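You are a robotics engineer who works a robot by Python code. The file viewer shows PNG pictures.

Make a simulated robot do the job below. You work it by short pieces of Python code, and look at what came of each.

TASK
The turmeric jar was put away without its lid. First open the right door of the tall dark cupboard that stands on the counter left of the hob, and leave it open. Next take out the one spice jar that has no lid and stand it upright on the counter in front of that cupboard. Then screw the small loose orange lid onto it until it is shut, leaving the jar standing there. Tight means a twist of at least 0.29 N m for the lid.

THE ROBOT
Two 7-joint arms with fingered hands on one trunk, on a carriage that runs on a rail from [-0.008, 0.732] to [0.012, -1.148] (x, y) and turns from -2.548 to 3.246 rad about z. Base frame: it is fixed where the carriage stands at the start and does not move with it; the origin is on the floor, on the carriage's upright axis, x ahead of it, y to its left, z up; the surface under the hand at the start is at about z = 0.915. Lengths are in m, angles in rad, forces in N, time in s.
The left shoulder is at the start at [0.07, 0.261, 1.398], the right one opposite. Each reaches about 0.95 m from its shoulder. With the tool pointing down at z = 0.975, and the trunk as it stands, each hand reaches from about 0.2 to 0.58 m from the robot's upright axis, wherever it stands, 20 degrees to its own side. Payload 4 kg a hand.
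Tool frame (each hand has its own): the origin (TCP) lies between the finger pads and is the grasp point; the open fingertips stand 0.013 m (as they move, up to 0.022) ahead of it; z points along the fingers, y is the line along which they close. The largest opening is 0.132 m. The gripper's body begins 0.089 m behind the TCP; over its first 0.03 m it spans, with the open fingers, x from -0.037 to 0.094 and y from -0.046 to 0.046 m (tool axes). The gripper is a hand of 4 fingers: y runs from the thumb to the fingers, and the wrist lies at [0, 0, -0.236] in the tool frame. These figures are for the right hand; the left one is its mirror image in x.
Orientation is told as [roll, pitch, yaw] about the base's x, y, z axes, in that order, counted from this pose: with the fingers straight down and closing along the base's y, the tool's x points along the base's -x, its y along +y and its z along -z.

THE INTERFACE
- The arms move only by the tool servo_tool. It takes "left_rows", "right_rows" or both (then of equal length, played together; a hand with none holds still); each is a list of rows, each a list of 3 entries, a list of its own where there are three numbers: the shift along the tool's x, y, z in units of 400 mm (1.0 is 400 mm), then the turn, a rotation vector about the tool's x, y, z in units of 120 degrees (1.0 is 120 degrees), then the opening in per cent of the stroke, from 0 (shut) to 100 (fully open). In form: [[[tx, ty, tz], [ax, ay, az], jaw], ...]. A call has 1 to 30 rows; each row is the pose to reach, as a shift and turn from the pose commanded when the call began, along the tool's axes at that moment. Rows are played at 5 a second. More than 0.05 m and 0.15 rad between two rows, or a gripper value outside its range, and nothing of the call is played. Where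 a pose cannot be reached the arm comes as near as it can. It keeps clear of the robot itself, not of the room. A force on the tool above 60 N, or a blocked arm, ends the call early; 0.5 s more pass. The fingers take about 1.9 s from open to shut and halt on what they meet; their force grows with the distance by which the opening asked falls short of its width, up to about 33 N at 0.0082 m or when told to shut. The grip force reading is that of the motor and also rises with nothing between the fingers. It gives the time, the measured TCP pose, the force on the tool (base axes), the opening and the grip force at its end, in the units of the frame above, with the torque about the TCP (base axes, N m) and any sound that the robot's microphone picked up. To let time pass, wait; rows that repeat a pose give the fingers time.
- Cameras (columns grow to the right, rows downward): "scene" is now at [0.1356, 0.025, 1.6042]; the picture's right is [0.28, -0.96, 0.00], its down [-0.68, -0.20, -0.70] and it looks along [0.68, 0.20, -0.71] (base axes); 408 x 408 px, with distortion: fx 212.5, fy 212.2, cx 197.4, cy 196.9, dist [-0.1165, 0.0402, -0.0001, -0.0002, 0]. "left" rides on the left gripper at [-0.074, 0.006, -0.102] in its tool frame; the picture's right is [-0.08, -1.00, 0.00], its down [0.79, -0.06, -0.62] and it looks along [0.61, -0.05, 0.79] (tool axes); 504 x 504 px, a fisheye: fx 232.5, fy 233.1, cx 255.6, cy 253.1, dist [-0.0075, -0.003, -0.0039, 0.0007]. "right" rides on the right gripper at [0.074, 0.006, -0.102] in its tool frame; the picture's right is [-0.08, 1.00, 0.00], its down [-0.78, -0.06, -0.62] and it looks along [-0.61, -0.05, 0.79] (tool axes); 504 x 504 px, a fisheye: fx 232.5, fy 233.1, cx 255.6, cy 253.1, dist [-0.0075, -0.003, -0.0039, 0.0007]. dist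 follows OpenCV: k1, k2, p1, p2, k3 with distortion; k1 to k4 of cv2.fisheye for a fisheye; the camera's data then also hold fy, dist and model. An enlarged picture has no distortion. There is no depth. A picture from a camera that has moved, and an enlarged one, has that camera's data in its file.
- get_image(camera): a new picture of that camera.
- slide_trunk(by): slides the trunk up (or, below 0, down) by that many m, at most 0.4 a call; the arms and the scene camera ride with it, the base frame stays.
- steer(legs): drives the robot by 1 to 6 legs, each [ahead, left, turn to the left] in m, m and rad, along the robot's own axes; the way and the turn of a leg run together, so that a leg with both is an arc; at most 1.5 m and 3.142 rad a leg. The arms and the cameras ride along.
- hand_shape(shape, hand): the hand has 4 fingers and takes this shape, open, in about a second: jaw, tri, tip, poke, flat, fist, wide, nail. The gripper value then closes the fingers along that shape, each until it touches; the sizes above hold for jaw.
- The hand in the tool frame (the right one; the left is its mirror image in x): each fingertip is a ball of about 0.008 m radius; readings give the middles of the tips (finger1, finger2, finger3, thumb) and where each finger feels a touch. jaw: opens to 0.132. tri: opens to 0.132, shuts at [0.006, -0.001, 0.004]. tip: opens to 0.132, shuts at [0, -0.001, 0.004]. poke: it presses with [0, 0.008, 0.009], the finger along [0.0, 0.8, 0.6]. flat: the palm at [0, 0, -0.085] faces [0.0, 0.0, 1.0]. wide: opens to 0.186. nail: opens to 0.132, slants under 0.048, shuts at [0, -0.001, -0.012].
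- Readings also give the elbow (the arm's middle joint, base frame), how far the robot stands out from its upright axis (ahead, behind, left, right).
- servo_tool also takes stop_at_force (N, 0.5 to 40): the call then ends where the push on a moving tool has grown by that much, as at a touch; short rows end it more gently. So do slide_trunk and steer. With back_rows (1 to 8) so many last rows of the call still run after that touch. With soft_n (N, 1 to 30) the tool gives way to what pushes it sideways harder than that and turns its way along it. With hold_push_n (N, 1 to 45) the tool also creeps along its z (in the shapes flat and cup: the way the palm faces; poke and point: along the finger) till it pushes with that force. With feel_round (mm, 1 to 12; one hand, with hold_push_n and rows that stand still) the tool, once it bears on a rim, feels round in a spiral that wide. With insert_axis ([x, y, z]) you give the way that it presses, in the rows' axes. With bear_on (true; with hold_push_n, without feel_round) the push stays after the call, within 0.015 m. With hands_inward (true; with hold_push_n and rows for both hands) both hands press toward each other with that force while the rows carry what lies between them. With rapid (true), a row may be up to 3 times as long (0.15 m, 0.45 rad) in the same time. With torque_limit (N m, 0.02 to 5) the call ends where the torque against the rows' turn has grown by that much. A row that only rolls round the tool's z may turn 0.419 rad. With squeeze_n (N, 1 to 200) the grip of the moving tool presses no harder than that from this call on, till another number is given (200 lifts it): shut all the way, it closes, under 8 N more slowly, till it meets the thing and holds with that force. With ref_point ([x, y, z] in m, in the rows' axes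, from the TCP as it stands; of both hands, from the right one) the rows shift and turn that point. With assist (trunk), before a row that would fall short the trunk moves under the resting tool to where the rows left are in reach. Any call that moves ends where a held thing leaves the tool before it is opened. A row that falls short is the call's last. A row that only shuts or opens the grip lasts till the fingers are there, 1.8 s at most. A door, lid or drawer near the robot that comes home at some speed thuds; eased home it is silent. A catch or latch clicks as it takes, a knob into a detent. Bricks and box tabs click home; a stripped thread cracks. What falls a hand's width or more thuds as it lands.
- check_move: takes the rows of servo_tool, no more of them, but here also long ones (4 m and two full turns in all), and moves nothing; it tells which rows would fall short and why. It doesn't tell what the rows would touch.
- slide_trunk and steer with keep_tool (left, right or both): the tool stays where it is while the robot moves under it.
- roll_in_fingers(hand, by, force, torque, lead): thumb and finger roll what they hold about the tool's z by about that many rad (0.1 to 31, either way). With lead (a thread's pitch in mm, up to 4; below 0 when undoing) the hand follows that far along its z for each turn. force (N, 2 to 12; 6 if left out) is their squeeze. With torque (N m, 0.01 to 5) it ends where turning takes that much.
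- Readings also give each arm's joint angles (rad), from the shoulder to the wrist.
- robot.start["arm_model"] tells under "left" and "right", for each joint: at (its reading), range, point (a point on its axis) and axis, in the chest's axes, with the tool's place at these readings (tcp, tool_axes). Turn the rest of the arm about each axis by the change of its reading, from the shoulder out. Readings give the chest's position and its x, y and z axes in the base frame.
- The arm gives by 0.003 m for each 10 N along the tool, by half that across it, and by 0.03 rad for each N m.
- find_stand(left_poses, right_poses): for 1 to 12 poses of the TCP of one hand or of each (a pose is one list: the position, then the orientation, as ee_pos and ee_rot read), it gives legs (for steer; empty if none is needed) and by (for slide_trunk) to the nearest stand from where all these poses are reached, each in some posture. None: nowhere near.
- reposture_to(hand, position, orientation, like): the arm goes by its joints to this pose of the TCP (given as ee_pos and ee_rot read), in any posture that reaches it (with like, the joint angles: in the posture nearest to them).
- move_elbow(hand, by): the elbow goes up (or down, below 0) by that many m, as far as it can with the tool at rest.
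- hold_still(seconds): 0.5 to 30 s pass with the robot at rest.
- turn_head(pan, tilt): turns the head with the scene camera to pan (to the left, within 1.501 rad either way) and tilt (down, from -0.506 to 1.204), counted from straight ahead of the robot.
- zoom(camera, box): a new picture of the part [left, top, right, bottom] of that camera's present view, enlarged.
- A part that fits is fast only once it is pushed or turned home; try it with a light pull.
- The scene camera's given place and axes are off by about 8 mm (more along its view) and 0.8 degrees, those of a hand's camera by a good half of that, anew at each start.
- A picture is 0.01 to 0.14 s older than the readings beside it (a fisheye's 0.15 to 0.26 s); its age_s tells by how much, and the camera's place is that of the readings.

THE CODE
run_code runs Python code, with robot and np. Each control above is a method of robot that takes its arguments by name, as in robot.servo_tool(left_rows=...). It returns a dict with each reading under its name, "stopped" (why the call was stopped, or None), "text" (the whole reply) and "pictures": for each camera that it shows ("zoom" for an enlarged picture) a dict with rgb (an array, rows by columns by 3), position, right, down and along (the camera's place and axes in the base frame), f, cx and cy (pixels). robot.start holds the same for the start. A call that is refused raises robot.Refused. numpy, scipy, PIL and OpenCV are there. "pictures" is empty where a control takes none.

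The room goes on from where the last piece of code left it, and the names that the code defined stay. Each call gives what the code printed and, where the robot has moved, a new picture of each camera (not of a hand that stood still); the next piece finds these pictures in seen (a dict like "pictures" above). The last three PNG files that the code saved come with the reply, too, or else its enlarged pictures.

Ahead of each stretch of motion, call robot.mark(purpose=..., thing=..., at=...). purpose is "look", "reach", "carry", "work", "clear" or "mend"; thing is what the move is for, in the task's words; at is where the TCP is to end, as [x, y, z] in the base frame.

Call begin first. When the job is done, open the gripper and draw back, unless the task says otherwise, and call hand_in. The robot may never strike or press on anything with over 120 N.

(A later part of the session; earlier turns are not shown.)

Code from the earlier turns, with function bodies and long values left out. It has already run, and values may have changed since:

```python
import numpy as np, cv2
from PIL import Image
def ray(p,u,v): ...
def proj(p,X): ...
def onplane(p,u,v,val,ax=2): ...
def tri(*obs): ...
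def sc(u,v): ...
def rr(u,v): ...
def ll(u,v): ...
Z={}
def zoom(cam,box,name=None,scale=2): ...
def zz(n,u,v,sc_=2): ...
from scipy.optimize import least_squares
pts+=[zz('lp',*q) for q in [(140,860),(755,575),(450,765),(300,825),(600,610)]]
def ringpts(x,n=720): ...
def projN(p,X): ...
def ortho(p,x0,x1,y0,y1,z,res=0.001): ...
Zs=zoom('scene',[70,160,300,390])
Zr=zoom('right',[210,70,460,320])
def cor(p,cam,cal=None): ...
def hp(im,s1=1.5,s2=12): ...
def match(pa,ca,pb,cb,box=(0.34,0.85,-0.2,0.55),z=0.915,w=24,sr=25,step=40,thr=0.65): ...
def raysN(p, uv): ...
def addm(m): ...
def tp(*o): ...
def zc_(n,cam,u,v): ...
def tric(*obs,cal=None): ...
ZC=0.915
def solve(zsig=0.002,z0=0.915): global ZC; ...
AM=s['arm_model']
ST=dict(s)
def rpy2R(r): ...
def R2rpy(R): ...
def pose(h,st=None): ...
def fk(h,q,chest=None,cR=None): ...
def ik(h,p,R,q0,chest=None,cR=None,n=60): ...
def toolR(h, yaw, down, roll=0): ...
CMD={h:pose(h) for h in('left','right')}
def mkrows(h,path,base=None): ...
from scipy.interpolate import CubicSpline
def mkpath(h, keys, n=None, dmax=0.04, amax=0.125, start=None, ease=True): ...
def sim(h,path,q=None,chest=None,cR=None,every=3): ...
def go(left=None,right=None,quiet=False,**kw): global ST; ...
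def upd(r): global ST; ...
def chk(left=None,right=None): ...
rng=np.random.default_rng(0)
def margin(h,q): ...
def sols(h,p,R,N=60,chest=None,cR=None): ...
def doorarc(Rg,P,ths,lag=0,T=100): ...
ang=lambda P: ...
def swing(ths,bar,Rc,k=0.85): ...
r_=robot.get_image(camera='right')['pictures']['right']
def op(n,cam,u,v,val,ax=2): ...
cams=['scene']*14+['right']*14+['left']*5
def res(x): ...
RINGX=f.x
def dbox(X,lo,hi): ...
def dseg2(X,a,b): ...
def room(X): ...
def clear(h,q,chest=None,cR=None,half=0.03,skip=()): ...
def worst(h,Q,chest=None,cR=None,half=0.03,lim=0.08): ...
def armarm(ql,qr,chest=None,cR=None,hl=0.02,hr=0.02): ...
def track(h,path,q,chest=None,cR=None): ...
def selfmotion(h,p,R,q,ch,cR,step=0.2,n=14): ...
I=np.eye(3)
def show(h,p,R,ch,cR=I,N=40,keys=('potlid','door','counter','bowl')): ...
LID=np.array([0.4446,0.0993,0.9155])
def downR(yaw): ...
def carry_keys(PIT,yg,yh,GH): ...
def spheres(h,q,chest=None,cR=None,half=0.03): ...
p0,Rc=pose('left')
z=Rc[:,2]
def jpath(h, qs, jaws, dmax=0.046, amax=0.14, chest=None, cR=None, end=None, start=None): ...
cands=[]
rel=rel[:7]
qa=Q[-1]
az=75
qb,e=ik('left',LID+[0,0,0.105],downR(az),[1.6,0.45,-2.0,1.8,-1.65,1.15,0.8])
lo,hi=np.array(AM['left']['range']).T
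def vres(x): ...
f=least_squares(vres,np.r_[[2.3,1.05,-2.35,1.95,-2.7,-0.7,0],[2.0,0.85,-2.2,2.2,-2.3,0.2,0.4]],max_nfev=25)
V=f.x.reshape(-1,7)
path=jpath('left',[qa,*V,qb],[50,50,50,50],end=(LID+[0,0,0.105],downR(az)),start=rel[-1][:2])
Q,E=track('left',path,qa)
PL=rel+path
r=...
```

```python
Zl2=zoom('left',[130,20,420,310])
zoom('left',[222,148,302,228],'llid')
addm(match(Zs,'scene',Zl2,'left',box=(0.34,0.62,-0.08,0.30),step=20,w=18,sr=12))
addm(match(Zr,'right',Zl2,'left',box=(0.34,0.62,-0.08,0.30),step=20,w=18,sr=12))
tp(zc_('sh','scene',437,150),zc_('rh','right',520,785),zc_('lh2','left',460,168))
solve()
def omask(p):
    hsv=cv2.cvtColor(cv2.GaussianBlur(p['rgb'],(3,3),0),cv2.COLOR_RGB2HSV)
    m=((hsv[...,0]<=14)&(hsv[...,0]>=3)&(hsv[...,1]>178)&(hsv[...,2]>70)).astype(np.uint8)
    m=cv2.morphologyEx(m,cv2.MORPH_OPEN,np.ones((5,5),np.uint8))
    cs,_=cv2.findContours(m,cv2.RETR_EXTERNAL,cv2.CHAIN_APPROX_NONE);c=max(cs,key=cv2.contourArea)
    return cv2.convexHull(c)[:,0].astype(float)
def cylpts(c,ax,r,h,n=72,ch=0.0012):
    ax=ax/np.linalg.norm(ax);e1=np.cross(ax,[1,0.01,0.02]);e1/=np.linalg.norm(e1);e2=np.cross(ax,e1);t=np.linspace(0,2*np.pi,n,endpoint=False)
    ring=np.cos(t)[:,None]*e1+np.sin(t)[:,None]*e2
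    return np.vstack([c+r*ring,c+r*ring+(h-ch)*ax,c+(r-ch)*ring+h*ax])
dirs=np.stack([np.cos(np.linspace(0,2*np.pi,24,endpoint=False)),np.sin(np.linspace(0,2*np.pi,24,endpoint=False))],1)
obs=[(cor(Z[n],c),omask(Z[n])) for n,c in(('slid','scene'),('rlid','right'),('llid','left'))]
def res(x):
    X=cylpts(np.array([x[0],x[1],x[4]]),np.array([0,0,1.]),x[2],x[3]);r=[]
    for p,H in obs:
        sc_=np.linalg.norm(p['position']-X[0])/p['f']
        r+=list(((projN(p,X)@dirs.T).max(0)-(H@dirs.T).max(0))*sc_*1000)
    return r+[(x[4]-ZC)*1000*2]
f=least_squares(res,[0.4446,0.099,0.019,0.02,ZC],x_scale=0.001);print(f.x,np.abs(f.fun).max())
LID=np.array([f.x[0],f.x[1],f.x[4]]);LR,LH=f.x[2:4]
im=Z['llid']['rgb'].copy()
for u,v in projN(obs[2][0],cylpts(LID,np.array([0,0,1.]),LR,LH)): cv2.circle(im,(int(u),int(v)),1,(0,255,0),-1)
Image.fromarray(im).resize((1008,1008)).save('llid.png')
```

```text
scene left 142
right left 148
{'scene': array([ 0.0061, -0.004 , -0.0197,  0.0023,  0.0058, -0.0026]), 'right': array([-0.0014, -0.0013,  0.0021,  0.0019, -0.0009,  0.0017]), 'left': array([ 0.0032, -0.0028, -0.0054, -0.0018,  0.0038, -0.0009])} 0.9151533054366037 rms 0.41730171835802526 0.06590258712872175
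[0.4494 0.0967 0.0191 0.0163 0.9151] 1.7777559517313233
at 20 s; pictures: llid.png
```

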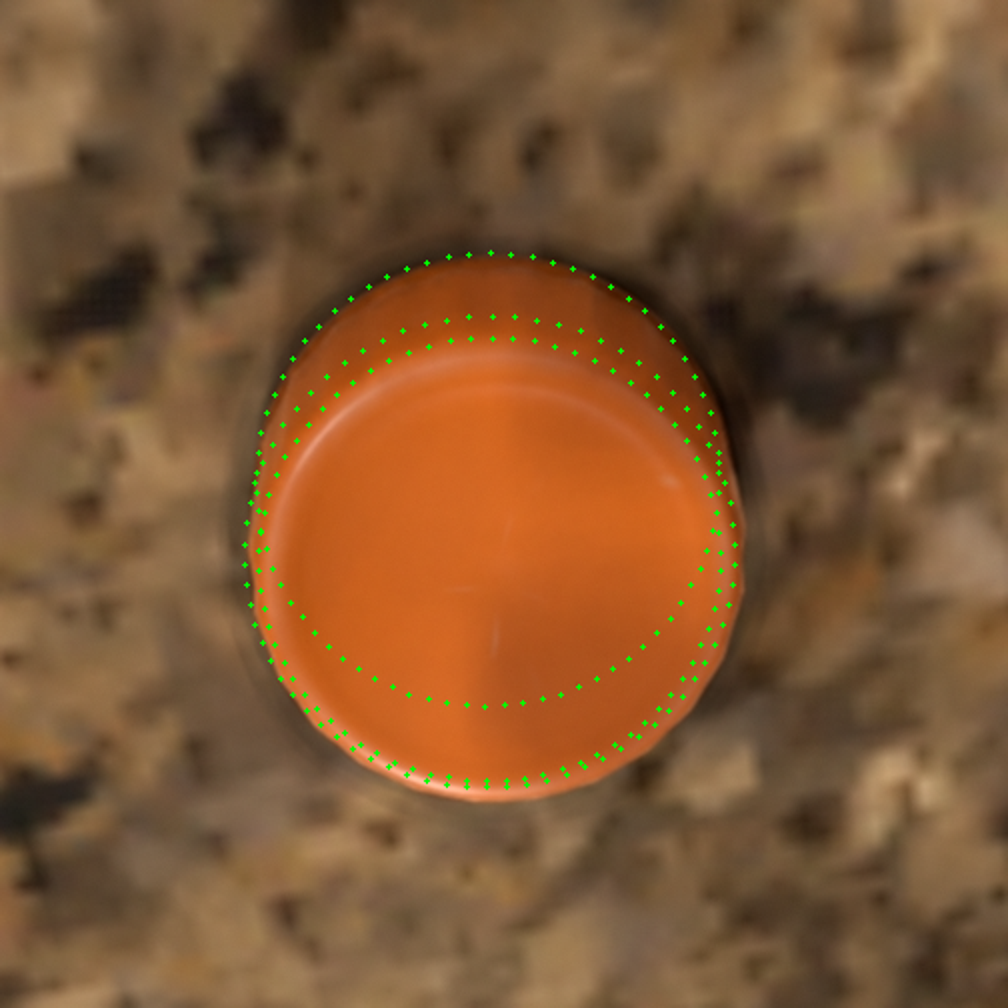

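```python
def tips(h,st=None):
    st=st or ST;p,R=pose(h,st);return p+np.array(st[h+'_fingertips'])@R.T
def sphcirc(p,X,r,n=40):
    d=X-p['position'];D=np.linalg.norm(d);d/=D;e1=np.cross(d,[0,0.1,1]);e1/=np.linalg.norm(e1);e2=np.cross(d,e1);t=np.linspace(0,2*np.pi,n,endpoint=False)
    return projN(p,X-d*r*r/D+r*np.sqrt(1-(r/D)**2)*(np.cos(t)[:,None]*e1+np.sin(t)[:,None]*e2))
def overlay(name,cam,sets,scale=2,gain=1.0,cal=None):
    p=Z[name];im=np.clip(np.array(Image.fromarray(p['rgb']).resize((p['rgb'].shape[1]*scale,p['rgb'].shape[0]*scale),Image.LANCZOS))*gain,0,255).astype(np.uint8)
    for uv,col in sets:
        for u,v in uv: cv2.circle(im,(int(round((u+.5)*scale-.5)),int(round((v+.5)*scale-.5))),1,col,-1)
    Image.fromarray(im).save(name+'.png')
zoom('left',[130,180,240,290],'lt1');zoom('left',[285,215,365,295],'lt2');TL=tips('left')
for n in('lt1','lt2'):
    overlay(n,'left',[(sphcirc(cor(Z[n],'left'),X,0.008),(0,255,0)) for X in TL]+[(sphcirc(Z[n],X,0.008),(255,0,0)) for X in TL],gain=1.8)
```

```text
at 20 s; pictures: lt1.png, lt2.png
```

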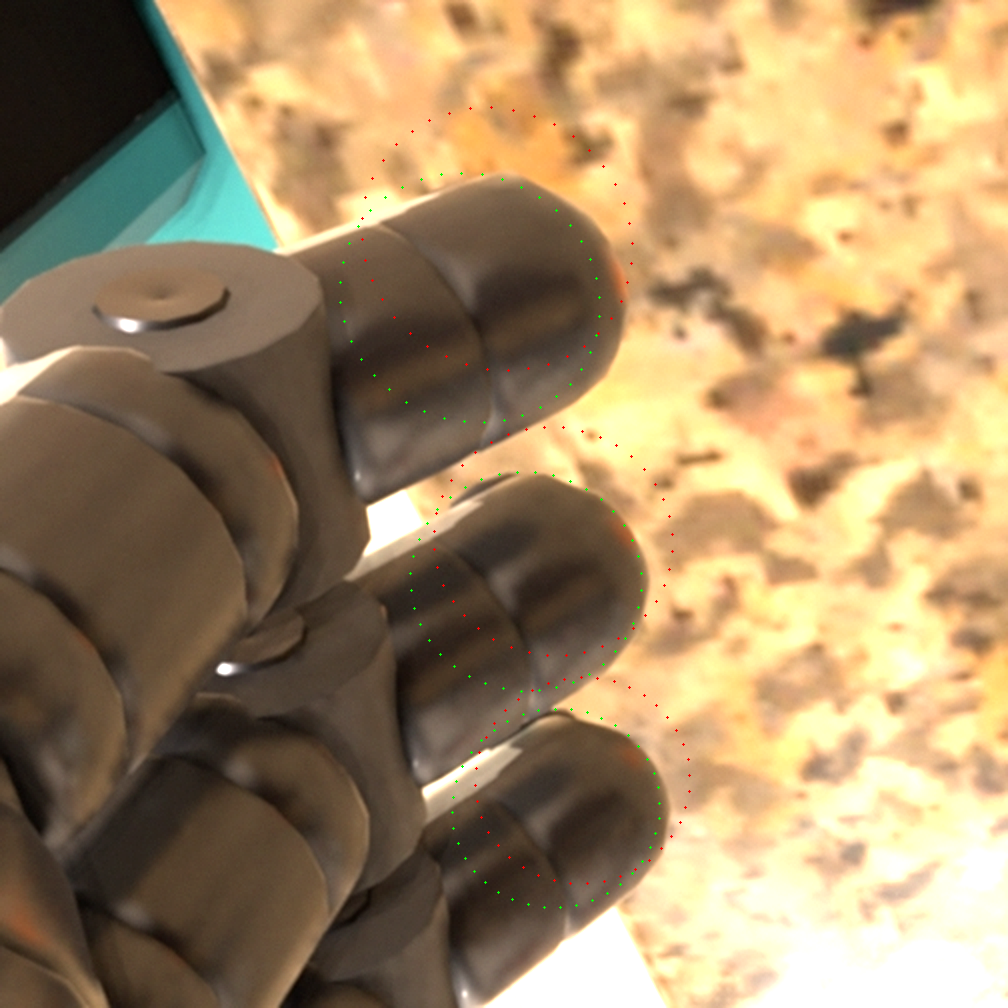

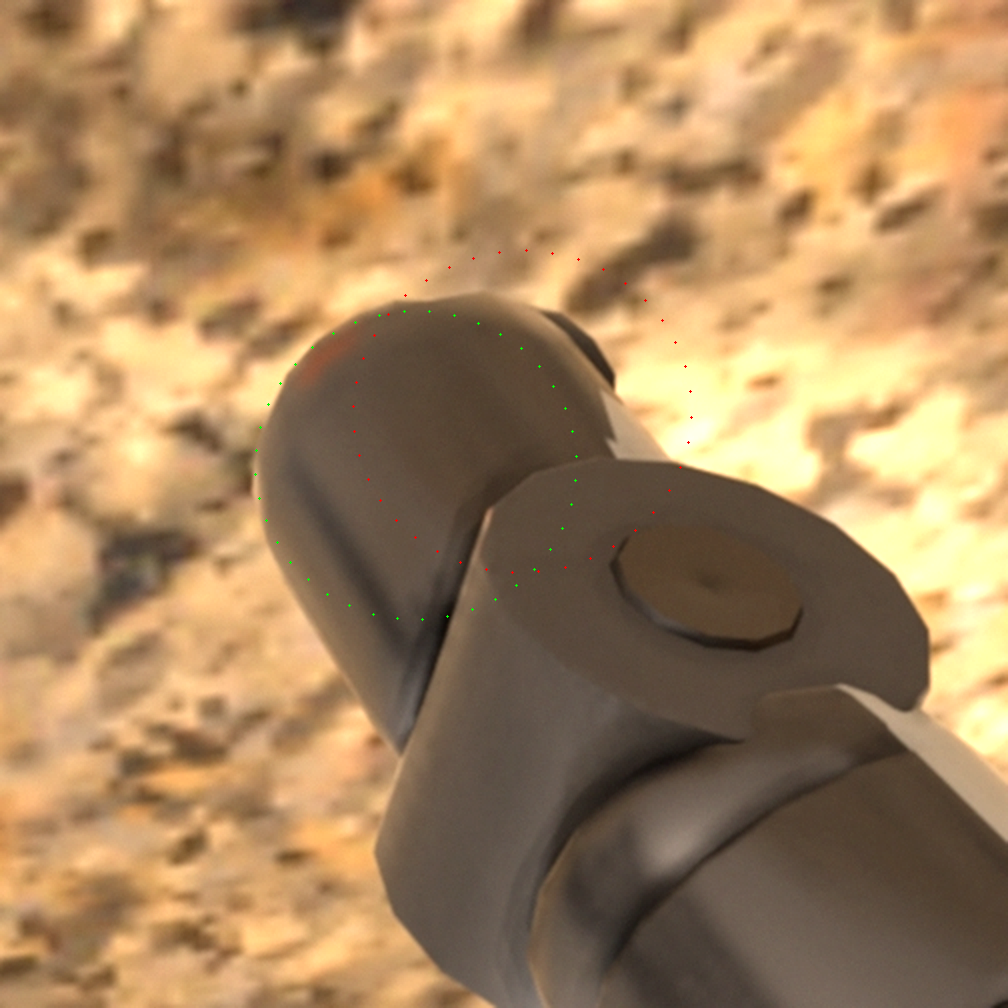

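```python
def sync(*hs):
    for h in hs or ('left','right'): CMD[h]=pose(h)
sync()
LH=0.0195;LR=0.0193
Rl=downR(75.7)
GL=LID+[0,0,0.0165]+0.001*Rl[:,1]
path=mkpath('left',[(GL+[0,0,0.035],Rl,46),(GL,Rl,44)],n=6)
r=go(left=path)
print(GL,tips('left'))
zoom('left',[180,200,340,360],'llid2')
overlay('llid2','left',[(projN(cor(Z['llid2'],'left'),cylpts(LID,np.array([0,0,1.]),LR,LH)),(0,255,0))])
```

```text
left off goal 0.0022 0.004
t: 21.7
left_ee_pos: [0.4495, 0.0966, 0.9297]
left_ee_rot: [-0.003, -0.003, 1.322]
left_force: [-1.1, -0.4, 0.7]
left_wrist_torque: [-0.04, 0.02, -0.01]
left_opening: 0.0583
left_finger_force: 0.0
left_shape: jaw
left_fingertips: [[-0.0221, 0.037, 0.0048], [-0.0001, 0.0373, 0.0051], [0.0236, 0.0367, 0.0057], [0.0002, -0.0383, 0.0044]]
left_joint angles: [1.381, 0.428, -1.977, 1.669, -1.819, 1.114, 1.086]
left_elbow: [0.414, 0.3907, 1.3232]
right_ee_pos: [0.4634, -0.1421, 1.5066]
right_ee_rot: [0.001, 0.0, -0.001]
right_force: [0.6, -0.6, -1.7]
right_wrist_torque: [0.01, -0.05, -0.01]
right_opening: 0.1319
right_finger_force: 0.1
right_shape: jaw
right_fingertips: [[0.023, 0.0747, 0.0053], [-0.0002, 0.0739, 0.0045], [-0.0234, 0.0734, 0.0046], [0.0005, -0.076, 0.0048]]
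right_joint angles: [2.162, 0.538, -1.281, 1.777, 2.248, -1.984, -0.105]
right_elbow: [0.3444, -0.4259, 1.5941]
left joints allow a turn about the tool's z of: [4.014, -1.92]
trunk travel left (down, up): [-0.876, 0.064]
robot x, y, heading: [0.0018, -0.0044, -0.001]
stands out: [0.557, 0.218, 0.944, 1.359]
chest position: [0.0002, 0.0004, 1.3975]
chest axes: [[1.0, 0.0, 0.0], [0.0, 1.0, 0.0001], [0.0, -0.0001, 1.0]]
head pan, tilt: [0.284, 0.789]
[0.4485 0.0969 0.9316] [[0.4191 0.1271 0.9249]
 [0.4134 0.1059 0.9245]
 [0.4081 0.0828 0.9238]
 [0.4866 0.087  0.9254]]
at 22 s; pictures: scene, left, llid2.png
```

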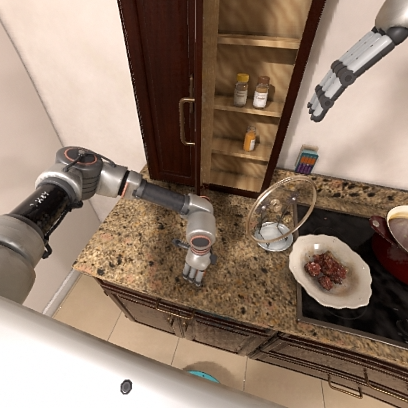

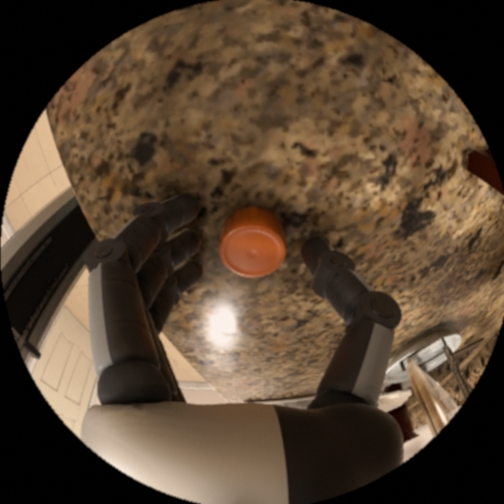

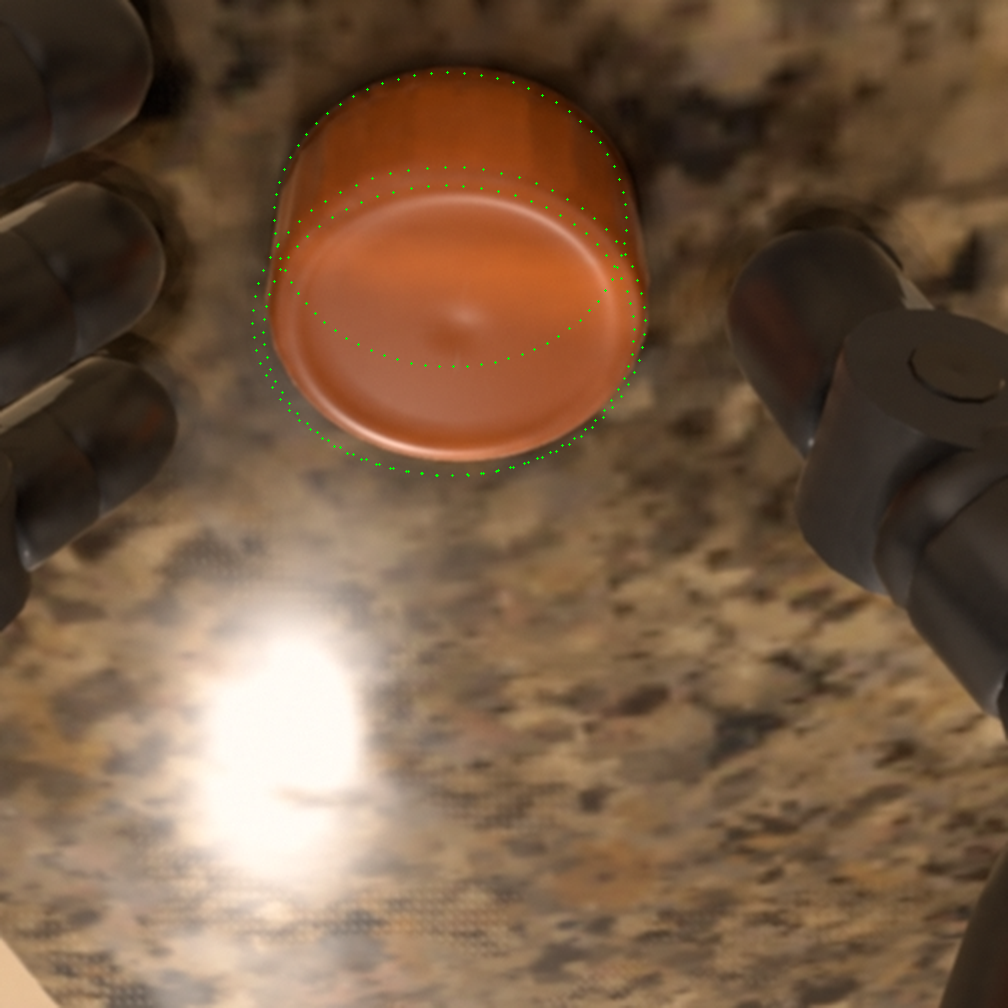

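```python
sync()
p0,Rc=CMD['left']
g=p0+[0,0,0.0012]
r=go(left=[(g,Rc,34),(g,Rc,0),(g,Rc,0)])
zoom('left',[180,170,340,330],'llid3')
overlay('llid3','left',[(projN(cor(Z['llid3'],'left'),cylpts(LID,np.array([0,0,1.]),LR,0.0185)),(0,255,0))],gain=1.5)
```

```text
left off goal 0.0013 0.003
t: 23.5
left_ee_pos: [0.4488, 0.0975, 0.9315]
left_ee_rot: [-0.005, -0.001, 1.322]
left_force: [-0.3, -0.1, 0.2]
left_mean force: [-0.06, 0.22, 0.04]
left_wrist_torque: [-0.03, -0.01, -0.02]
left_opening: 0.03
left_finger_force: 0.0
left_shape: jaw
left_fingertips: [[-0.0232, 0.0153, 0.0054], [0.0001, 0.0283, 0.0044], [0.023, 0.0148, 0.0051], [-0.0004, -0.0286, 0.004]]
left_joint angles: [1.384, 0.429, -1.976, 1.672, -1.819, 1.115, 1.087]
left_elbow: [0.4131, 0.3881, 1.3214]
right_ee_pos: [0.4634, -0.142, 1.5066]
right_ee_rot: [0.001, 0.0, -0.001]
right_force: [0.7, -0.3, -0.8]
right_mean force: [0.11, 0.08, -0.16]
right_wrist_torque: [-0.01, 0.0, 0.0]
right_opening: 0.1319
right_finger_force: 0.1
right_shape: jaw
right_fingertips: [[0.023, 0.0747, 0.0053], [-0.0002, 0.0739, 0.0045], [-0.0234, 0.0734, 0.0046], [0.0005, -0.076, 0.0048]]
right_joint angles: [2.162, 0.538, -1.281, 1.777, 2.248, -1.984, -0.105]
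right_elbow: [0.3444, -0.4259, 1.5941]
left joints allow a turn about the tool's z of: [4.014, -1.92]
trunk travel left (down, up): [-0.876, 0.064]
robot x, y, heading: [0.0018, -0.0044, -0.001]
stands out: [0.557, 0.219, 0.944, 1.359]
chest position: [0.0001, 0.0005, 1.3975]
chest axes: [[1.0, 0.0, 0.0], [0.0, 1.0, 0.0], [0.0, 0.0, 1.0]]
head pan, tilt: [0.284, 0.789]
at 23 s; pictures: scene, left, llid3.png
```

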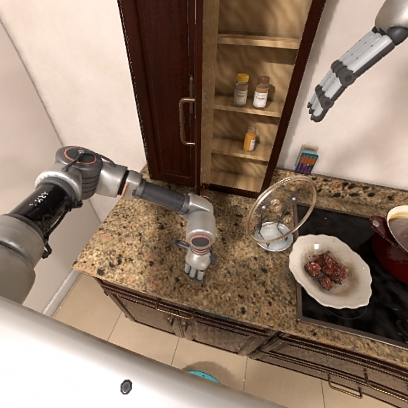

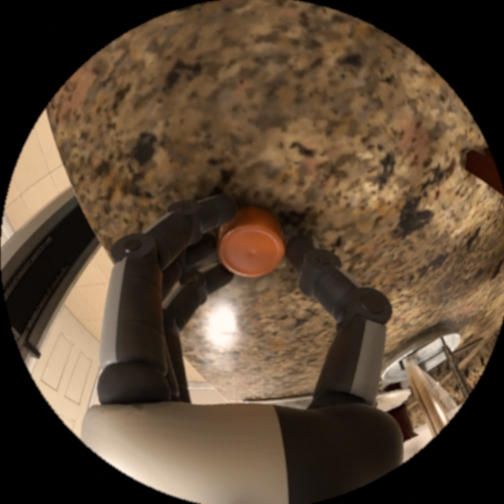

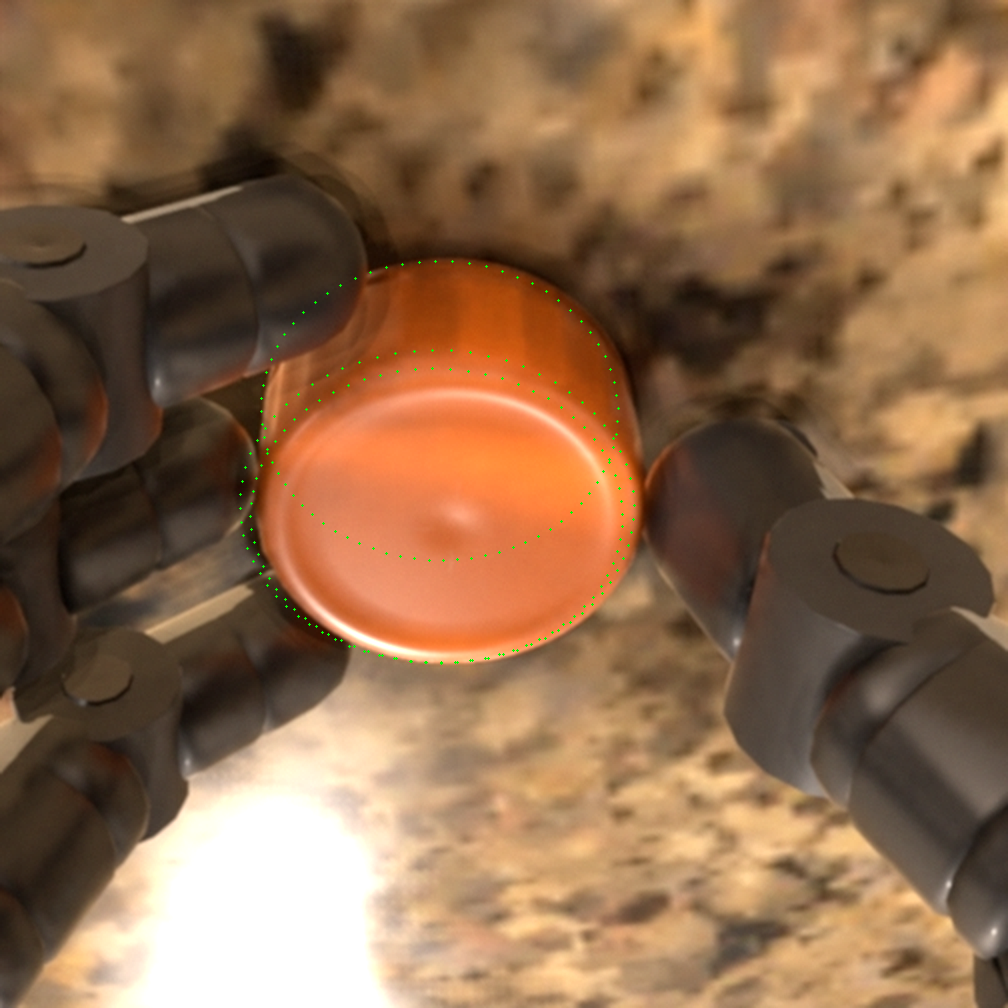

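```python
r=upd(robot.hold_still(seconds=0.8))
print({k:r.get(k) for k in('left_opening','left_finger_force','left_fingertips','left_touch','left_ee_pos','left_force')})
zoom('left',[180,170,340,330],'llid3')
overlay('llid3','left',[(projN(cor(Z['llid3'],'left'),cylpts(LID,np.array([0,0,1.]),LR,0.0185)),(0,255,0))],gain=1.5)
```

```text
{'left_opening': 0.0246, 'left_finger_force': 32.6, 'left_fingertips': [[-0.0225, 0.0079, 0.0049], [-0.0009, 0.0253, 0.0046], [0.0235, 0.006, 0.005], [-0.0004, -0.0286, 0.004]], 'left_touch': [[-0.0181, 0.0056, 0.005], None, [0.0183, 0.0038, 0.0034], [-0.0012, -0.0209, 0.003]], 'left_ee_pos': [0.4488, 0.0976, 0.9317], 'left_force': [0.7, 0.4, -0.2]}
at 24 s; pictures: scene, left, llid3.png
```

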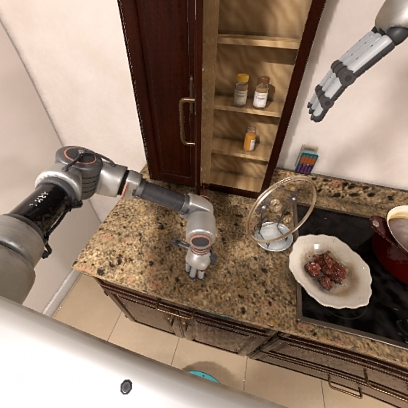

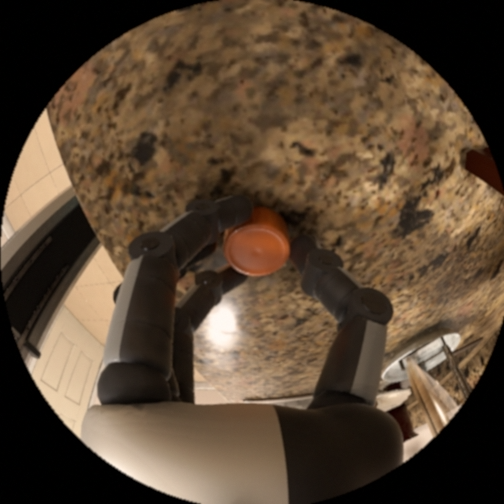

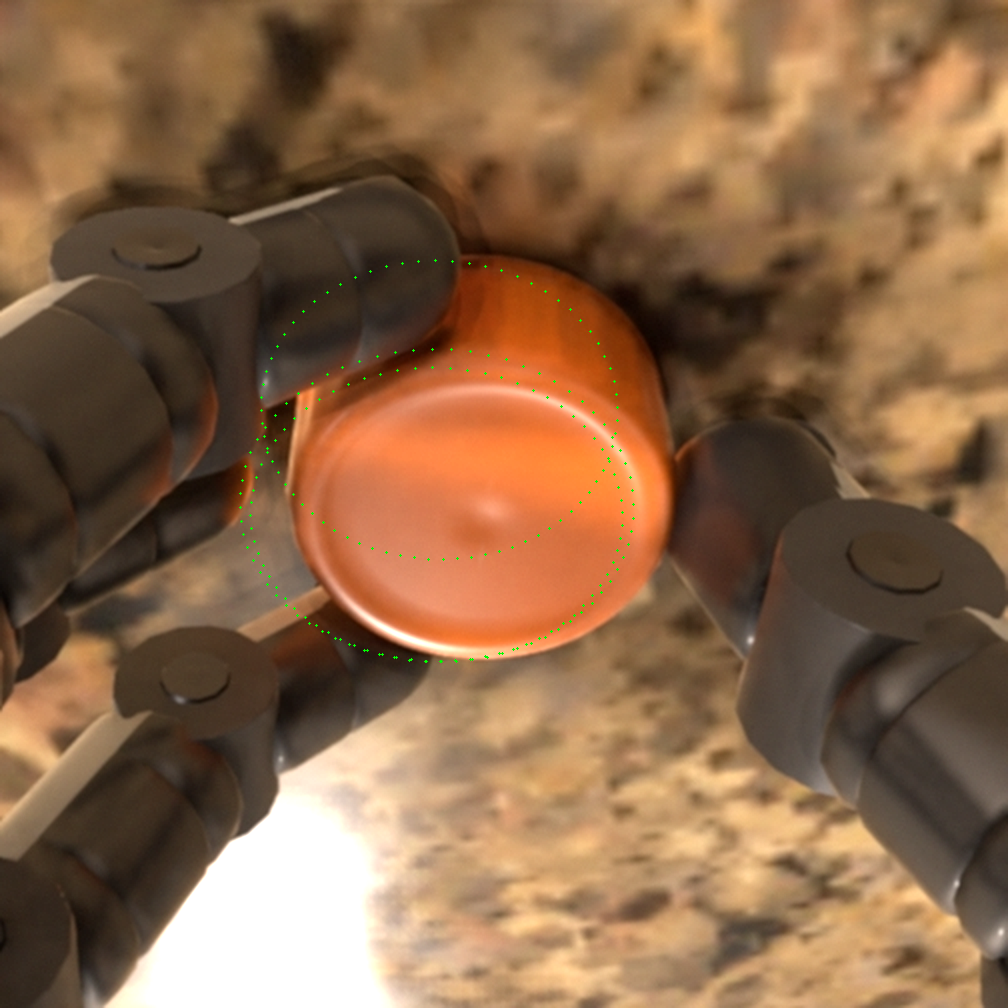

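```python
sync()
print('jar',tric(zc_('sj2','scene',420,218),zc_('rj','right',398,937)))
JAR=np.r_[tric(zc_('sj2','scene',420,218),zc_('rj','right',398,937))[0][:2],1.131]
print('shelf',op('sj2','scene',610,568,0.89,0),op('rj','right',165,707,0.89,0),op('sj2','scene',750,88,0.89,0))
print('door corner',tric(zc_('sd','scene',309,679),(r_,'right',702/2,328/2)))
f=least_squares(lambda x:[np.min(np.linalg.norm(np.cross(ringpts(x)-ray(cor(p,c),u,v)[0],ray(cor(p,c),u,v)[1]),axis=1)) for (p,u,v),c in zip(pts,cams)],RINGX,diff_step=1e-3);RINGX=f.x;print(RINGX)
DY,DZ=0.07,0.05;ch=np.array(ST['chest position'])+[0,DY,DZ]
PIT=7;GH=0.043
Rj=toolR('right',0,PIT);Gj=JAR+[0,0,GH]
qg,e=ik('right',Gj,Rj,[1.0,0.25,-0.95,0.95,2.6,0.55,-0.1],ch,I);print(qg.round(2),e)
PRE=Gj+[-0.105,0.004,0.015]
Q,E=track('right',mkpath('right',[(PRE,Rj,0)],start=(Gj,Rj,0),n=5),qg,ch,I);qpre=Q[-1];print(qpre.round(2),worst('right',[qg,*Q],ch,I,0.036))
park=mkpath('left',[(CMD['left'][0]+[-0.002,0.01,0.03],downR(88),0),([0.43,0.225,1.0],downR(150),0)])
Ql,E=track('left',park,np.array(ST['left_joint angles']));qlp=Ql[-1];print(len(park),qlp.round(2),E,worst('left',Ql,half=0.02),worst('left',[qlp],ch,I,half=0.02))
qr0=np.array(ST['right_joint angles']);lo,hi=np.array(AM['right']['range']).T
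SL=spheres('left',qlp,ch,I,0.02);XL=np.array([a[0] for a in SL]);RL=np.array([a[1] for a in SL])
def vres(x):
    qs=np.vstack([qr0,x.reshape(-1,7),qpre]);c=np.arange(len(qs));sp=CubicSpline(c,qs,bc_type='natural');u=np.linspace(0,c[-1],22);QQ=sp(u);r=[];T=[]
    for i,q in enumerate(QQ):
        S=spheres('right',q,ch,I,half=0.036);X=np.array([a[0] for a in S]);rad=np.array([a[1] for a in S]);D=room(X)
        for k,m in(('door',0.045),('potlid',0.035),('frameR',0.035),('shelf2',0.04)): r.append(60*max(0,m-(D[k]-rad).min()))
        r.append(60*max(0,0.05-(np.linalg.norm(X[:,None]-XL[None],axis=2)-rad[:,None]-RL[None]).min()))
        r+=list(10*np.maximum(0,q-hi+0.12));T.append(fk('right',q,ch,I)[0])
    T=np.array(T)
    return np.r_[r,np.diff(QQ,axis=0).ravel(),8*np.diff(T,axis=0).ravel(),20*np.diff(T,2,axis=0).ravel()]
f=least_squares(vres,np.r_[[1.6,0.45,-1.25,2.0,2.4,-0.8,-0.1],[1.1,0.3,-1.15,1.8,2.6,0.5,0.0]],max_nfev=20)
VR=f.x.reshape(-1,7);print(VR.round(2),f.cost)
pathR=jpath('right',[qr0,*VR,qpre],[100,70,58,55],chest=ch,cR=I,end=(PRE,Rj))
sim('right',pathR,qr0,ch,I,every=2);Q,E=track('right',pathR,qr0,ch,I)
print(len(pathR),E,abs(np.diff(Q,axis=0)).max(),worst('right',Q,ch,I,half=0.036),min(armarm(qlp,q,ch,I,hr=0.04) for q in Q))
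```

```text
jar (array([0.9263, 0.0223, 1.2365]), [0.0005, 0.0005])
shelf [ 0.89   -0.0682  1.1333] [ 0.89   -0.0606  1.1346] [ 0.89   -0.0679  1.3087]
door corner (array([0.5838, 0.1371, 0.9397]), [0.0019, 0.0019])
[ 0.666  -0.1408  1.073   0.1756  0.6036  0.1468]
[ 1.11 -0.05 -0.97  0.65  2.56  0.58 -0.13] 5.666549177866011e-06
[ 0.93  0.21 -1.04  1.37  2.72  0.97 -0.31] {'potlid': (0.025, 'wrist', 3), 'frameR': (0.009, 'fing', 0), 'cupL': (0.07, 'thumb', 3), 'shelf': (0.012, 'fing', 0), 'shelf2': (0.057, 'cam', 0), 'door': (0.063, 'thumb', 5)}
12 [ 1.46  0.84 -1.9   1.94 -1.8   1.22  2.2 ] 9.743524413557233e-05 {'counter': (0.012, 'fing', 0), 'door': (0.023, 'wrist', 2)} {}
[[ 1.7   0.82 -1.4   1.75  2.41 -0.84 -0.17]
 [ 1.29  0.59 -1.42  1.76  2.7   0.44 -0.24]] 0.9250873050210665
0 [ 0.475 -0.063  1.539] q [ 2.1   0.57 -1.27  1.77  2.25 -1.89 -0.1 ] err 0.000 elb [ 0.35 -0.37  1.62] wr [ 0.49 -0.09  1.77]
2 [ 0.501 -0.045  1.509] q [ 1.97  0.64 -1.25  1.76  2.25 -1.7  -0.1 ] err 0.000 elb [ 0.36 -0.39  1.58] wr [ 0.53 -0.13  1.73]
4 [ 0.531 -0.03   1.485] q [ 1.84  0.7  -1.23  1.75  2.26 -1.49 -0.1 ] err 0.000 elb [ 0.36 -0.41  1.54] wr [ 0.56 -0.17  1.67]
6 [ 0.566 -0.018  1.464] q [ 1.71  0.76 -1.21  1.75  2.26 -1.26 -0.09] err 0.000 elb [ 0.36 -0.43  1.5 ] wr [ 0.58 -0.2   1.62]
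8 [ 0.601 -0.007  1.444] q [ 1.58  0.8  -1.19  1.77  2.25 -1.01 -0.08] err 0.000 elb [ 0.35 -0.44  1.46] wr [ 0.6  -0.22  1.55]
10 [0.634 0.009 1.423] q [ 1.46  0.81 -1.2   1.8   2.24 -0.72 -0.03] err 0.000 elb [ 0.35 -0.44  1.43] wr [ 0.6  -0.22  1.49]
12 [0.663 0.028 1.401] q [ 1.38  0.8  -1.26  1.85  2.18 -0.39  0.07] err 0.000 elb [ 0.35 -0.44  1.4 ] wr [ 0.59 -0.2   1.42]
14 [0.691 0.045 1.375] q [ 1.5   0.75 -1.59  1.88  2.14  0.09  0.25] err 0.000 elb [ 0.36 -0.42  1.43] wr [ 0.58 -0.16  1.37]
16 [0.72  0.059 1.348] q [ 1.58  0.63 -1.79  1.84  2.4   0.47  0.19] err 0.000 elb [ 0.39 -0.39  1.44] wr [ 0.57 -0.12  1.32]
18 [0.755 0.064 1.321] q [ 1.52  0.51 -1.79  1.75  2.59  0.73  0.15] err 0.000 elb [ 0.41 -0.34  1.42] wr [ 0.56 -0.07  1.29]
20 [0.791 0.057 1.289] q [ 1.45  0.39 -1.74  1.6   2.73  0.91  0.14] err 0.000 elb [ 0.42 -0.3   1.4 ] wr [ 0.57 -0.03  1.27]
22 [0.816 0.041 1.24 ] q [ 1.37  0.29 -1.68  1.44  2.86  1.04  0.14] err 0.000 elb [ 0.43 -0.27  1.37] wr [0.58 0.01 1.24]
24 [0.821 0.026 1.189] q [ 1.16  0.24 -1.4   1.34  2.86  1.07 -0.03] err 0.000 elb [ 0.41 -0.25  1.31] wr [0.59 0.03 1.22]
25 5.24507119575289e-05 0.2653952835304222 {'door': (0.047, 'thumb', 20), 'potlid': (0.029, 'palm', 24), 'cupL': (0.068, 'thumb', 20), 'shelf2': (0.061, 'fing', 21), 'frameR': (0.048, 'fing', 24), 'shelf': (0.065, 'fing', 24)} (0.218, 'wrist', 'wrist')
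at 24 s; pictures: none, as the robot has not moved
```

```python
for PREx in([-0.105,0.004,0.015],[-0.13,0.01,0.025],[-0.16,0.012,0.03]):
    Q,E=track('right',mkpath('right',[(Gj+PREx,Rj,0)],start=(Gj,Rj,0),n=5),qg,ch,I);qp=Q[-1]
    QQ=[qr0+(qp-qr0)*u for u in np.linspace(0,1,31)]
    print(PREx,qp.round(2),worst('right',QQ,ch,I,0.066))
print(np.array([fk('right',q,ch,I)[0] for q in QQ[::3]]))
# variants of the row path with the elbow kept lower
for V in([[1.55,0.7,-1.2,1.85,2.35,-0.8,-0.15],[1.1,0.45,-1.1,1.75,2.55,0.5,-0.25]],
         [[1.5,0.6,-1.0,1.9,2.35,-0.8,-0.15],[1.0,0.4,-1.0,1.8,2.55,0.5,-0.25]],
         [[1.4,0.55,-0.9,1.9,2.4,-0.7,-0.2],[0.95,0.38,-0.9,1.8,2.6,0.45,-0.3]],
         [[1.55,0.6,-1.0,1.9,2.6,-0.8,-0.3],[1.05,0.42,-1.0,1.8,2.7,0.4,-0.4]]):
    pr=jpath('right',[qr0,*np.array(V),qpre],[100,70,58,55],chest=ch,cR=I,end=(PRE,Rj));Q,E=track('right',pr,qr0,ch,I)
    print(len(pr),Q[-1].round(2),'e %.3f step %.2f maxq5 %.2f'%(E,abs(np.diff(Q,axis=0)).max(),Q[:,4].max()),worst('right',Q,ch,I,half=0.036))
```

```text
[-0.105, 0.004, 0.015] [ 0.93  0.21 -1.04  1.37  2.72  0.97 -0.31] {'door': (-0.022, 'fing', 15), 'cupL': (-0.002, 'thumb', 26), 'shelf2': (0.017, 'fing', 26), 'potlid': (0.029, 'palm', 30), 'frameR': (0.03, 'fing', 30), 'shelf': (0.065, 'fing', 30)}
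[-0.13, 0.01, 0.025] [ 0.91  0.23 -1.04  1.48  2.73  1.05 -0.34] {'door': (-0.023, 'fing', 16), 'cupL': (0.012, 'thumb', 27), 'shelf2': (0.042, 'fing', 26), 'potlid': (0.039, 'palm', 30), 'frameR': (0.054, 'fing', 29)}
[-0.16, 0.012, 0.03] [ 0.88  0.26 -1.05  1.61  2.73  1.13 -0.36] {'door': (-0.022, 'fing', 16), 'cupL': (0.038, 'thumb', 27), 'shelf2': (0.069, 'fing', 26), 'potlid': (0.042, 'palm', 30), 'frameR': (0.079, 'fing', 29)}
[[ 0.4632 -0.0721  1.5561]
 [ 0.4683  0.0148  1.5228]
 [ 0.4732  0.0933  1.5135]
 [ 0.4886  0.1563  1.5222]
 [ 0.5214  0.1985  1.5375]
 [ 0.5727  0.2171  1.5458]
 [ 0.6369  0.2122  1.5339]
 [ 0.7025  0.1861  1.4926]
 [ 0.755   0.1436  1.4193]
 [ 0.7799  0.0908  1.3192]
 [ 0.7663  0.0343  1.204 ]]
27 [ 1.04  0.24 -1.22  1.36  2.79  1.02 -0.17] e 0.000 step 0.15 maxq5 2.79 {'door': (-0.005, 'thumb', 15), 'cupL': (0.06, 'thumb', 22), 'shelf2': (0.057, 'fing', 23), 'potlid': (0.029, 'palm', 26), 'frameR': (0.048, 'fing', 26), 'shelf': (0.065, 'fing', 26)}
28 [ 0.92  0.2  -1.02  1.37  2.72  0.96 -0.32] e 0.000 step 0.12 maxq5 2.72 {'door': (-0.02, 'thumb', 17), 'cupL': (0.056, 'thumb', 23), 'potlid': (0.029, 'palm', 27), 'shelf2': (0.065, 'fing', 25), 'frameR': (0.048, 'fing', 27), 'shelf': (0.065, 'fing', 27)}
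29 [ 0.86  0.17 -0.91  1.38  2.68  0.92 -0.41] e 0.000 step 0.11 maxq5 2.68 {'door': (-0.017, 'thumb', 18), 'cupL': (0.058, 'thumb', 24), 'potlid': (0.029, 'palm', 28), 'shelf2': (0.066, 'fing', 26), 'frameR': (0.048, 'fing', 28), 'shelf': (0.065, 'fing', 28)}
29 [ 0.92  0.2  -1.01  1.37  2.71  0.96 -0.33] e 0.000 step 0.13 maxq5 2.72 {'door': (-0.019, 'thumb', 20), 'cupL': (0.05, 'thumb', 24), 'potlid': (0.029, 'palm', 28), 'shelf2': (0.064, 'fing', 26), 'frameR': (0.048, 'fing', 28), 'shelf': (0.065, 'fing', 28)}
at 24 s; pictures: none, as the robot has not moved
```

```python
import time
def evalR(V):
    pr=jpath('right',[qr0,*V,qpre],[100,70,58,55],chest=ch,cR=I,end=(PRE,Rj));Q,E=track('right',pr,qr0,ch,I)
    W=worst('right',Q[::2],ch,I,half=0.036,lim=1);st=abs(np.diff(Q,axis=0)).max()
    c=100*E+60*max(0,0.05-W['door'][0])+60*max(0,0.03-W['potlid'][0])+60*max(0,0.045-W['shelf2'][0])+60*max(0,0.04-W['frameR'][0])+60*max(0,0.045-W['cupL'][0])+8*max(0,Q[:,4].max()-2.74)+5*max(0,st-0.2)+0.03*len(pr)+np.abs(Q[-1]-qpre).sum()*0.5
    return c,pr,Q,W
t0=time.time()
V=np.array([[1.55,0.75,-1.1,1.75,2.45,-0.85,-0.2],[1.1,0.55,-1.15,1.72,2.65,0.35,-0.3]]);b=evalR(V);sg=0.08;n=0
while time.time()-t0<70:
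    V2=V+rng.normal(0,sg,V.shape)*(rng.random(V.shape)<0.5);c=evalR(V2);n+=1
    if c[0]<b[0]: V,b=V2,c
print(n,b[0],V.round(2));pathR=b[1];VR=V
sim('right',pathR,qr0,ch,I,every=2);print(len(pathR),{k:v for k,v in b[3].items() if v[0]<0.08})
```

```text
998 0.785423138013484 [[ 1.6   0.98 -1.31  1.69  2.47 -0.99 -0.46]
 [ 1.07  0.54 -1.03  1.75  2.6   0.4  -0.27]]
0 [ 0.476 -0.074  1.539] q [ 2.09  0.59 -1.26  1.76  2.26 -1.91 -0.14] err 0.000 elb [ 0.35 -0.37  1.62] wr [ 0.49 -0.1   1.77]
2 [ 0.503 -0.08   1.507] q [ 1.95  0.7  -1.23  1.73  2.29 -1.76 -0.21] err 0.000 elb [ 0.35 -0.41  1.57] wr [ 0.54 -0.17  1.72]
4 [ 0.535 -0.089  1.478] q [ 1.8   0.8  -1.2   1.71  2.32 -1.58 -0.28] err 0.000 elb [ 0.34 -0.44  1.52] wr [ 0.58 -0.23  1.66]
6 [ 0.572 -0.1    1.45 ] q [ 1.66  0.89 -1.17  1.69  2.34 -1.37 -0.34] err 0.000 elb [ 0.32 -0.46  1.48] wr [ 0.59 -0.28  1.6 ]
8 [ 0.612 -0.104  1.426] q [ 1.52  0.95 -1.15  1.69  2.37 -1.12 -0.38] err 0.000 elb [ 0.31 -0.48  1.45] wr [ 0.6  -0.32  1.53]
10 [ 0.649 -0.086  1.413] q [ 1.4   0.96 -1.13  1.73  2.4  -0.81 -0.38] err 0.000 elb [ 0.31 -0.48  1.42] wr [ 0.6  -0.31  1.47]
12 [ 0.676 -0.045  1.417] q [ 1.31  0.9  -1.13  1.78  2.43 -0.48 -0.34] err 0.000 elb [ 0.32 -0.47  1.39] wr [ 0.59 -0.27  1.42]
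14 [ 0.696 -0.004  1.43 ] q [ 1.24  0.81 -1.12  1.81  2.47 -0.18 -0.3 ] err 0.000 elb [ 0.34 -0.44  1.37] wr [ 0.59 -0.21  1.39]
16 [0.717 0.024 1.437] q [ 1.17  0.7  -1.09  1.81  2.53  0.09 -0.28] err 0.000 elb [ 0.35 -0.41  1.34] wr [ 0.58 -0.15  1.37]
18 [0.746 0.038 1.424] q [ 1.1   0.58 -1.05  1.78  2.58  0.32 -0.26] err 0.000 elb [ 0.37 -0.37  1.31] wr [ 0.58 -0.1   1.34]
20 [0.783 0.039 1.378] q [ 1.04  0.46 -1.03  1.69  2.62  0.54 -0.25] err 0.000 elb [ 0.38 -0.33  1.29] wr [ 0.58 -0.06  1.31]
22 [0.813 0.034 1.302] q [ 0.99  0.35 -1.03  1.56  2.67  0.74 -0.27] err 0.000 elb [ 0.38 -0.29  1.26] wr [ 0.59 -0.02  1.27]
24 [0.823 0.028 1.212] q [ 0.94  0.23 -1.03  1.41  2.71  0.92 -0.3 ] err 0.000 elb [ 0.38 -0.25  1.24] wr [0.59 0.02 1.23]
25 [0.821 0.026 1.189] q [ 0.93  0.21 -1.03  1.37  2.72  0.97 -0.31] err 0.000 elb [ 0.38 -0.24  1.24] wr [0.59 0.03 1.22]
26 {'potlid': (0.03, 'palm', 12), 'door': (0.063, 'thumb', 12), 'frameR': (0.048, 'fing', 12), 'cupL': (0.077, 'thumb', 12), 'shelf': (0.075, 'fing', 12), 'shelf2': (0.052, 'fing', 11)}
at 24 s; pictures: none, as the robot has not moved
```

```python
sync()
park=mkpath('left',[(CMD['left'][0]+[-0.008,0.008,0.03],downR(86),0),([0.425,0.22,0.995],downR(150),0)])
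Ql,E=track('left',park,np.array(ST['left_joint angles']));print(worst('left',Ql,half=0.02))
robot.mark(purpose='carry',thing='small loose orange lid',at=[0.425,0.22,0.995])
r=go(left=park,quiet=True)
print({k:r.get(k) for k in('stopped','left_opening','left_finger_force','left_fingertips','left_touch','left_ee_pos','left_force')})
if not r['stopped'] and r['left_finger_force']>20:
    robot.mark(purpose='reach',thing='turmeric jar without a lid',at=list(map(float,Gj)))
    upd(robot.slide_trunk(by=0.05))
    r=upd(robot.steer(legs=[[0,0.07,0]]));print(r['text'])
```

```text
{'counter': (0.014, 'fing', 0), 'door': (0.029, 'wrist', 0)}
left off goal 0.0009 0.006
{'stopped': None, 'left_opening': 0.0245, 'left_finger_force': 32.6, 'left_fingertips': [[-0.0225, 0.0085, 0.0045], [-0.0009, 0.0253, 0.0046], [0.0235, 0.006, 0.005], [-0.0005, -0.0245, 0.0023]], 'left_touch': [[-0.019, 0.0071, 0.0051], [-0.0005, 0.0199, 0.0047], [0.02, 0.0038, 0.0088], [-0.0014, -0.0192, 0.0021]], 'left_ee_pos': [0.4252, 0.2198, 0.9941], 'left_force': [-0.6, -0.8, 0.1]}
t: 30.0
left_ee_pos: [0.4235, 0.295, 1.0441]
left_ee_rot: [0.007, -0.002, 2.613]
left_force: [-0.3, 0.3, -0.8]
left_wrist_torque: [-0.03, 0.02, 0.0]
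left_opening: 0.0245
left_finger_force: 33.0
left_shape: jaw
left_fingertips: [[-0.0225, 0.0085, 0.0045], [-0.0009, 0.0253, 0.0046], [0.0235, 0.0056, 0.0043], [-0.0005, -0.0245, 0.0023]]
left_touch: [[-0.0191, 0.0075, 0.0056], [-0.0002, 0.0196, 0.004], [0.0191, 0.0043, 0.0087], [-0.0009, -0.0187, 0.0018]]
left_joint angles: [1.461, 0.829, -1.915, 1.948, -1.805, 1.208, 2.217]
left_elbow: [0.3368, 0.5877, 1.4055]
right_ee_pos: [0.4602, -0.0661, 1.5579]
right_ee_rot: [-0.004, -0.001, 0.0]
right_force: [-0.7, -0.8, 0.8]
right_wrist_torque: [-0.05, -0.02, -0.01]
right_opening: 0.1319
right_finger_force: 0.1
right_shape: jaw
right_fingertips: [[0.023, 0.0747, 0.0053], [-0.0002, 0.0739, 0.0045], [-0.0234, 0.0734, 0.0046], [0.0005, -0.076, 0.0048]]
right_joint angles: [2.166, 0.534, -1.281, 1.772, 2.25, -1.988, -0.106]
right_elbow: [0.3457, -0.3563, 1.6452]
trunk travel left (down, up): [-0.924, 0.016]
robot x, y, heading: [0.0001, 0.0724, 0.002]
stands out: [0.536, 0.219, 0.873, 1.43]
chest position: [-0.0011, 0.0757, 1.4464]
chest axes: [[1.0, 0.0002, 0.0001], [-0.0002, 1.0, -0.0034], [-0.0001, 0.0034, 1.0]]
head pan, tilt: [0.284, 0.789]
at 30 s; pictures: scene, right, left
```

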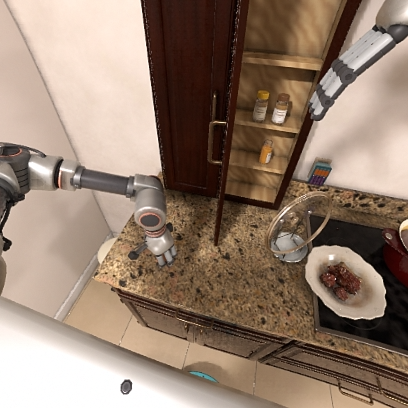

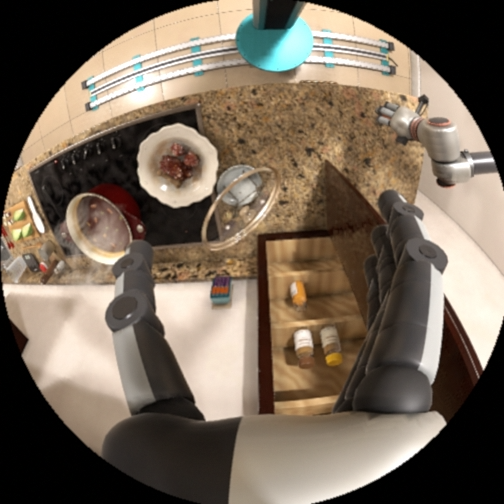

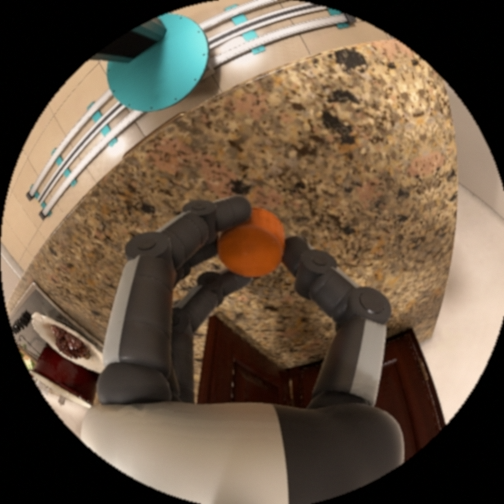

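```python
sync()
zoom('left',[200,190,305,295],'lh_lid')
zoom('scene',[145,232,185,272],'sh_lid')
zoom('scene',[240,130,295,180],'sj4')
STL=dict(ST)
p0,Rc=pose('left')
Xl=cylpts(p0+Rc@[0,0.0004,0.0165],-Rc[:,2],LR,0.0185)
overlay('lh_lid','left',[(projN(cor(Z['lh_lid'],'left'),Xl),(0,255,0))],gain=1.7)
```

```text
at 30 s; pictures: sh_lid.png, sj4.png, lh_lid.png
```

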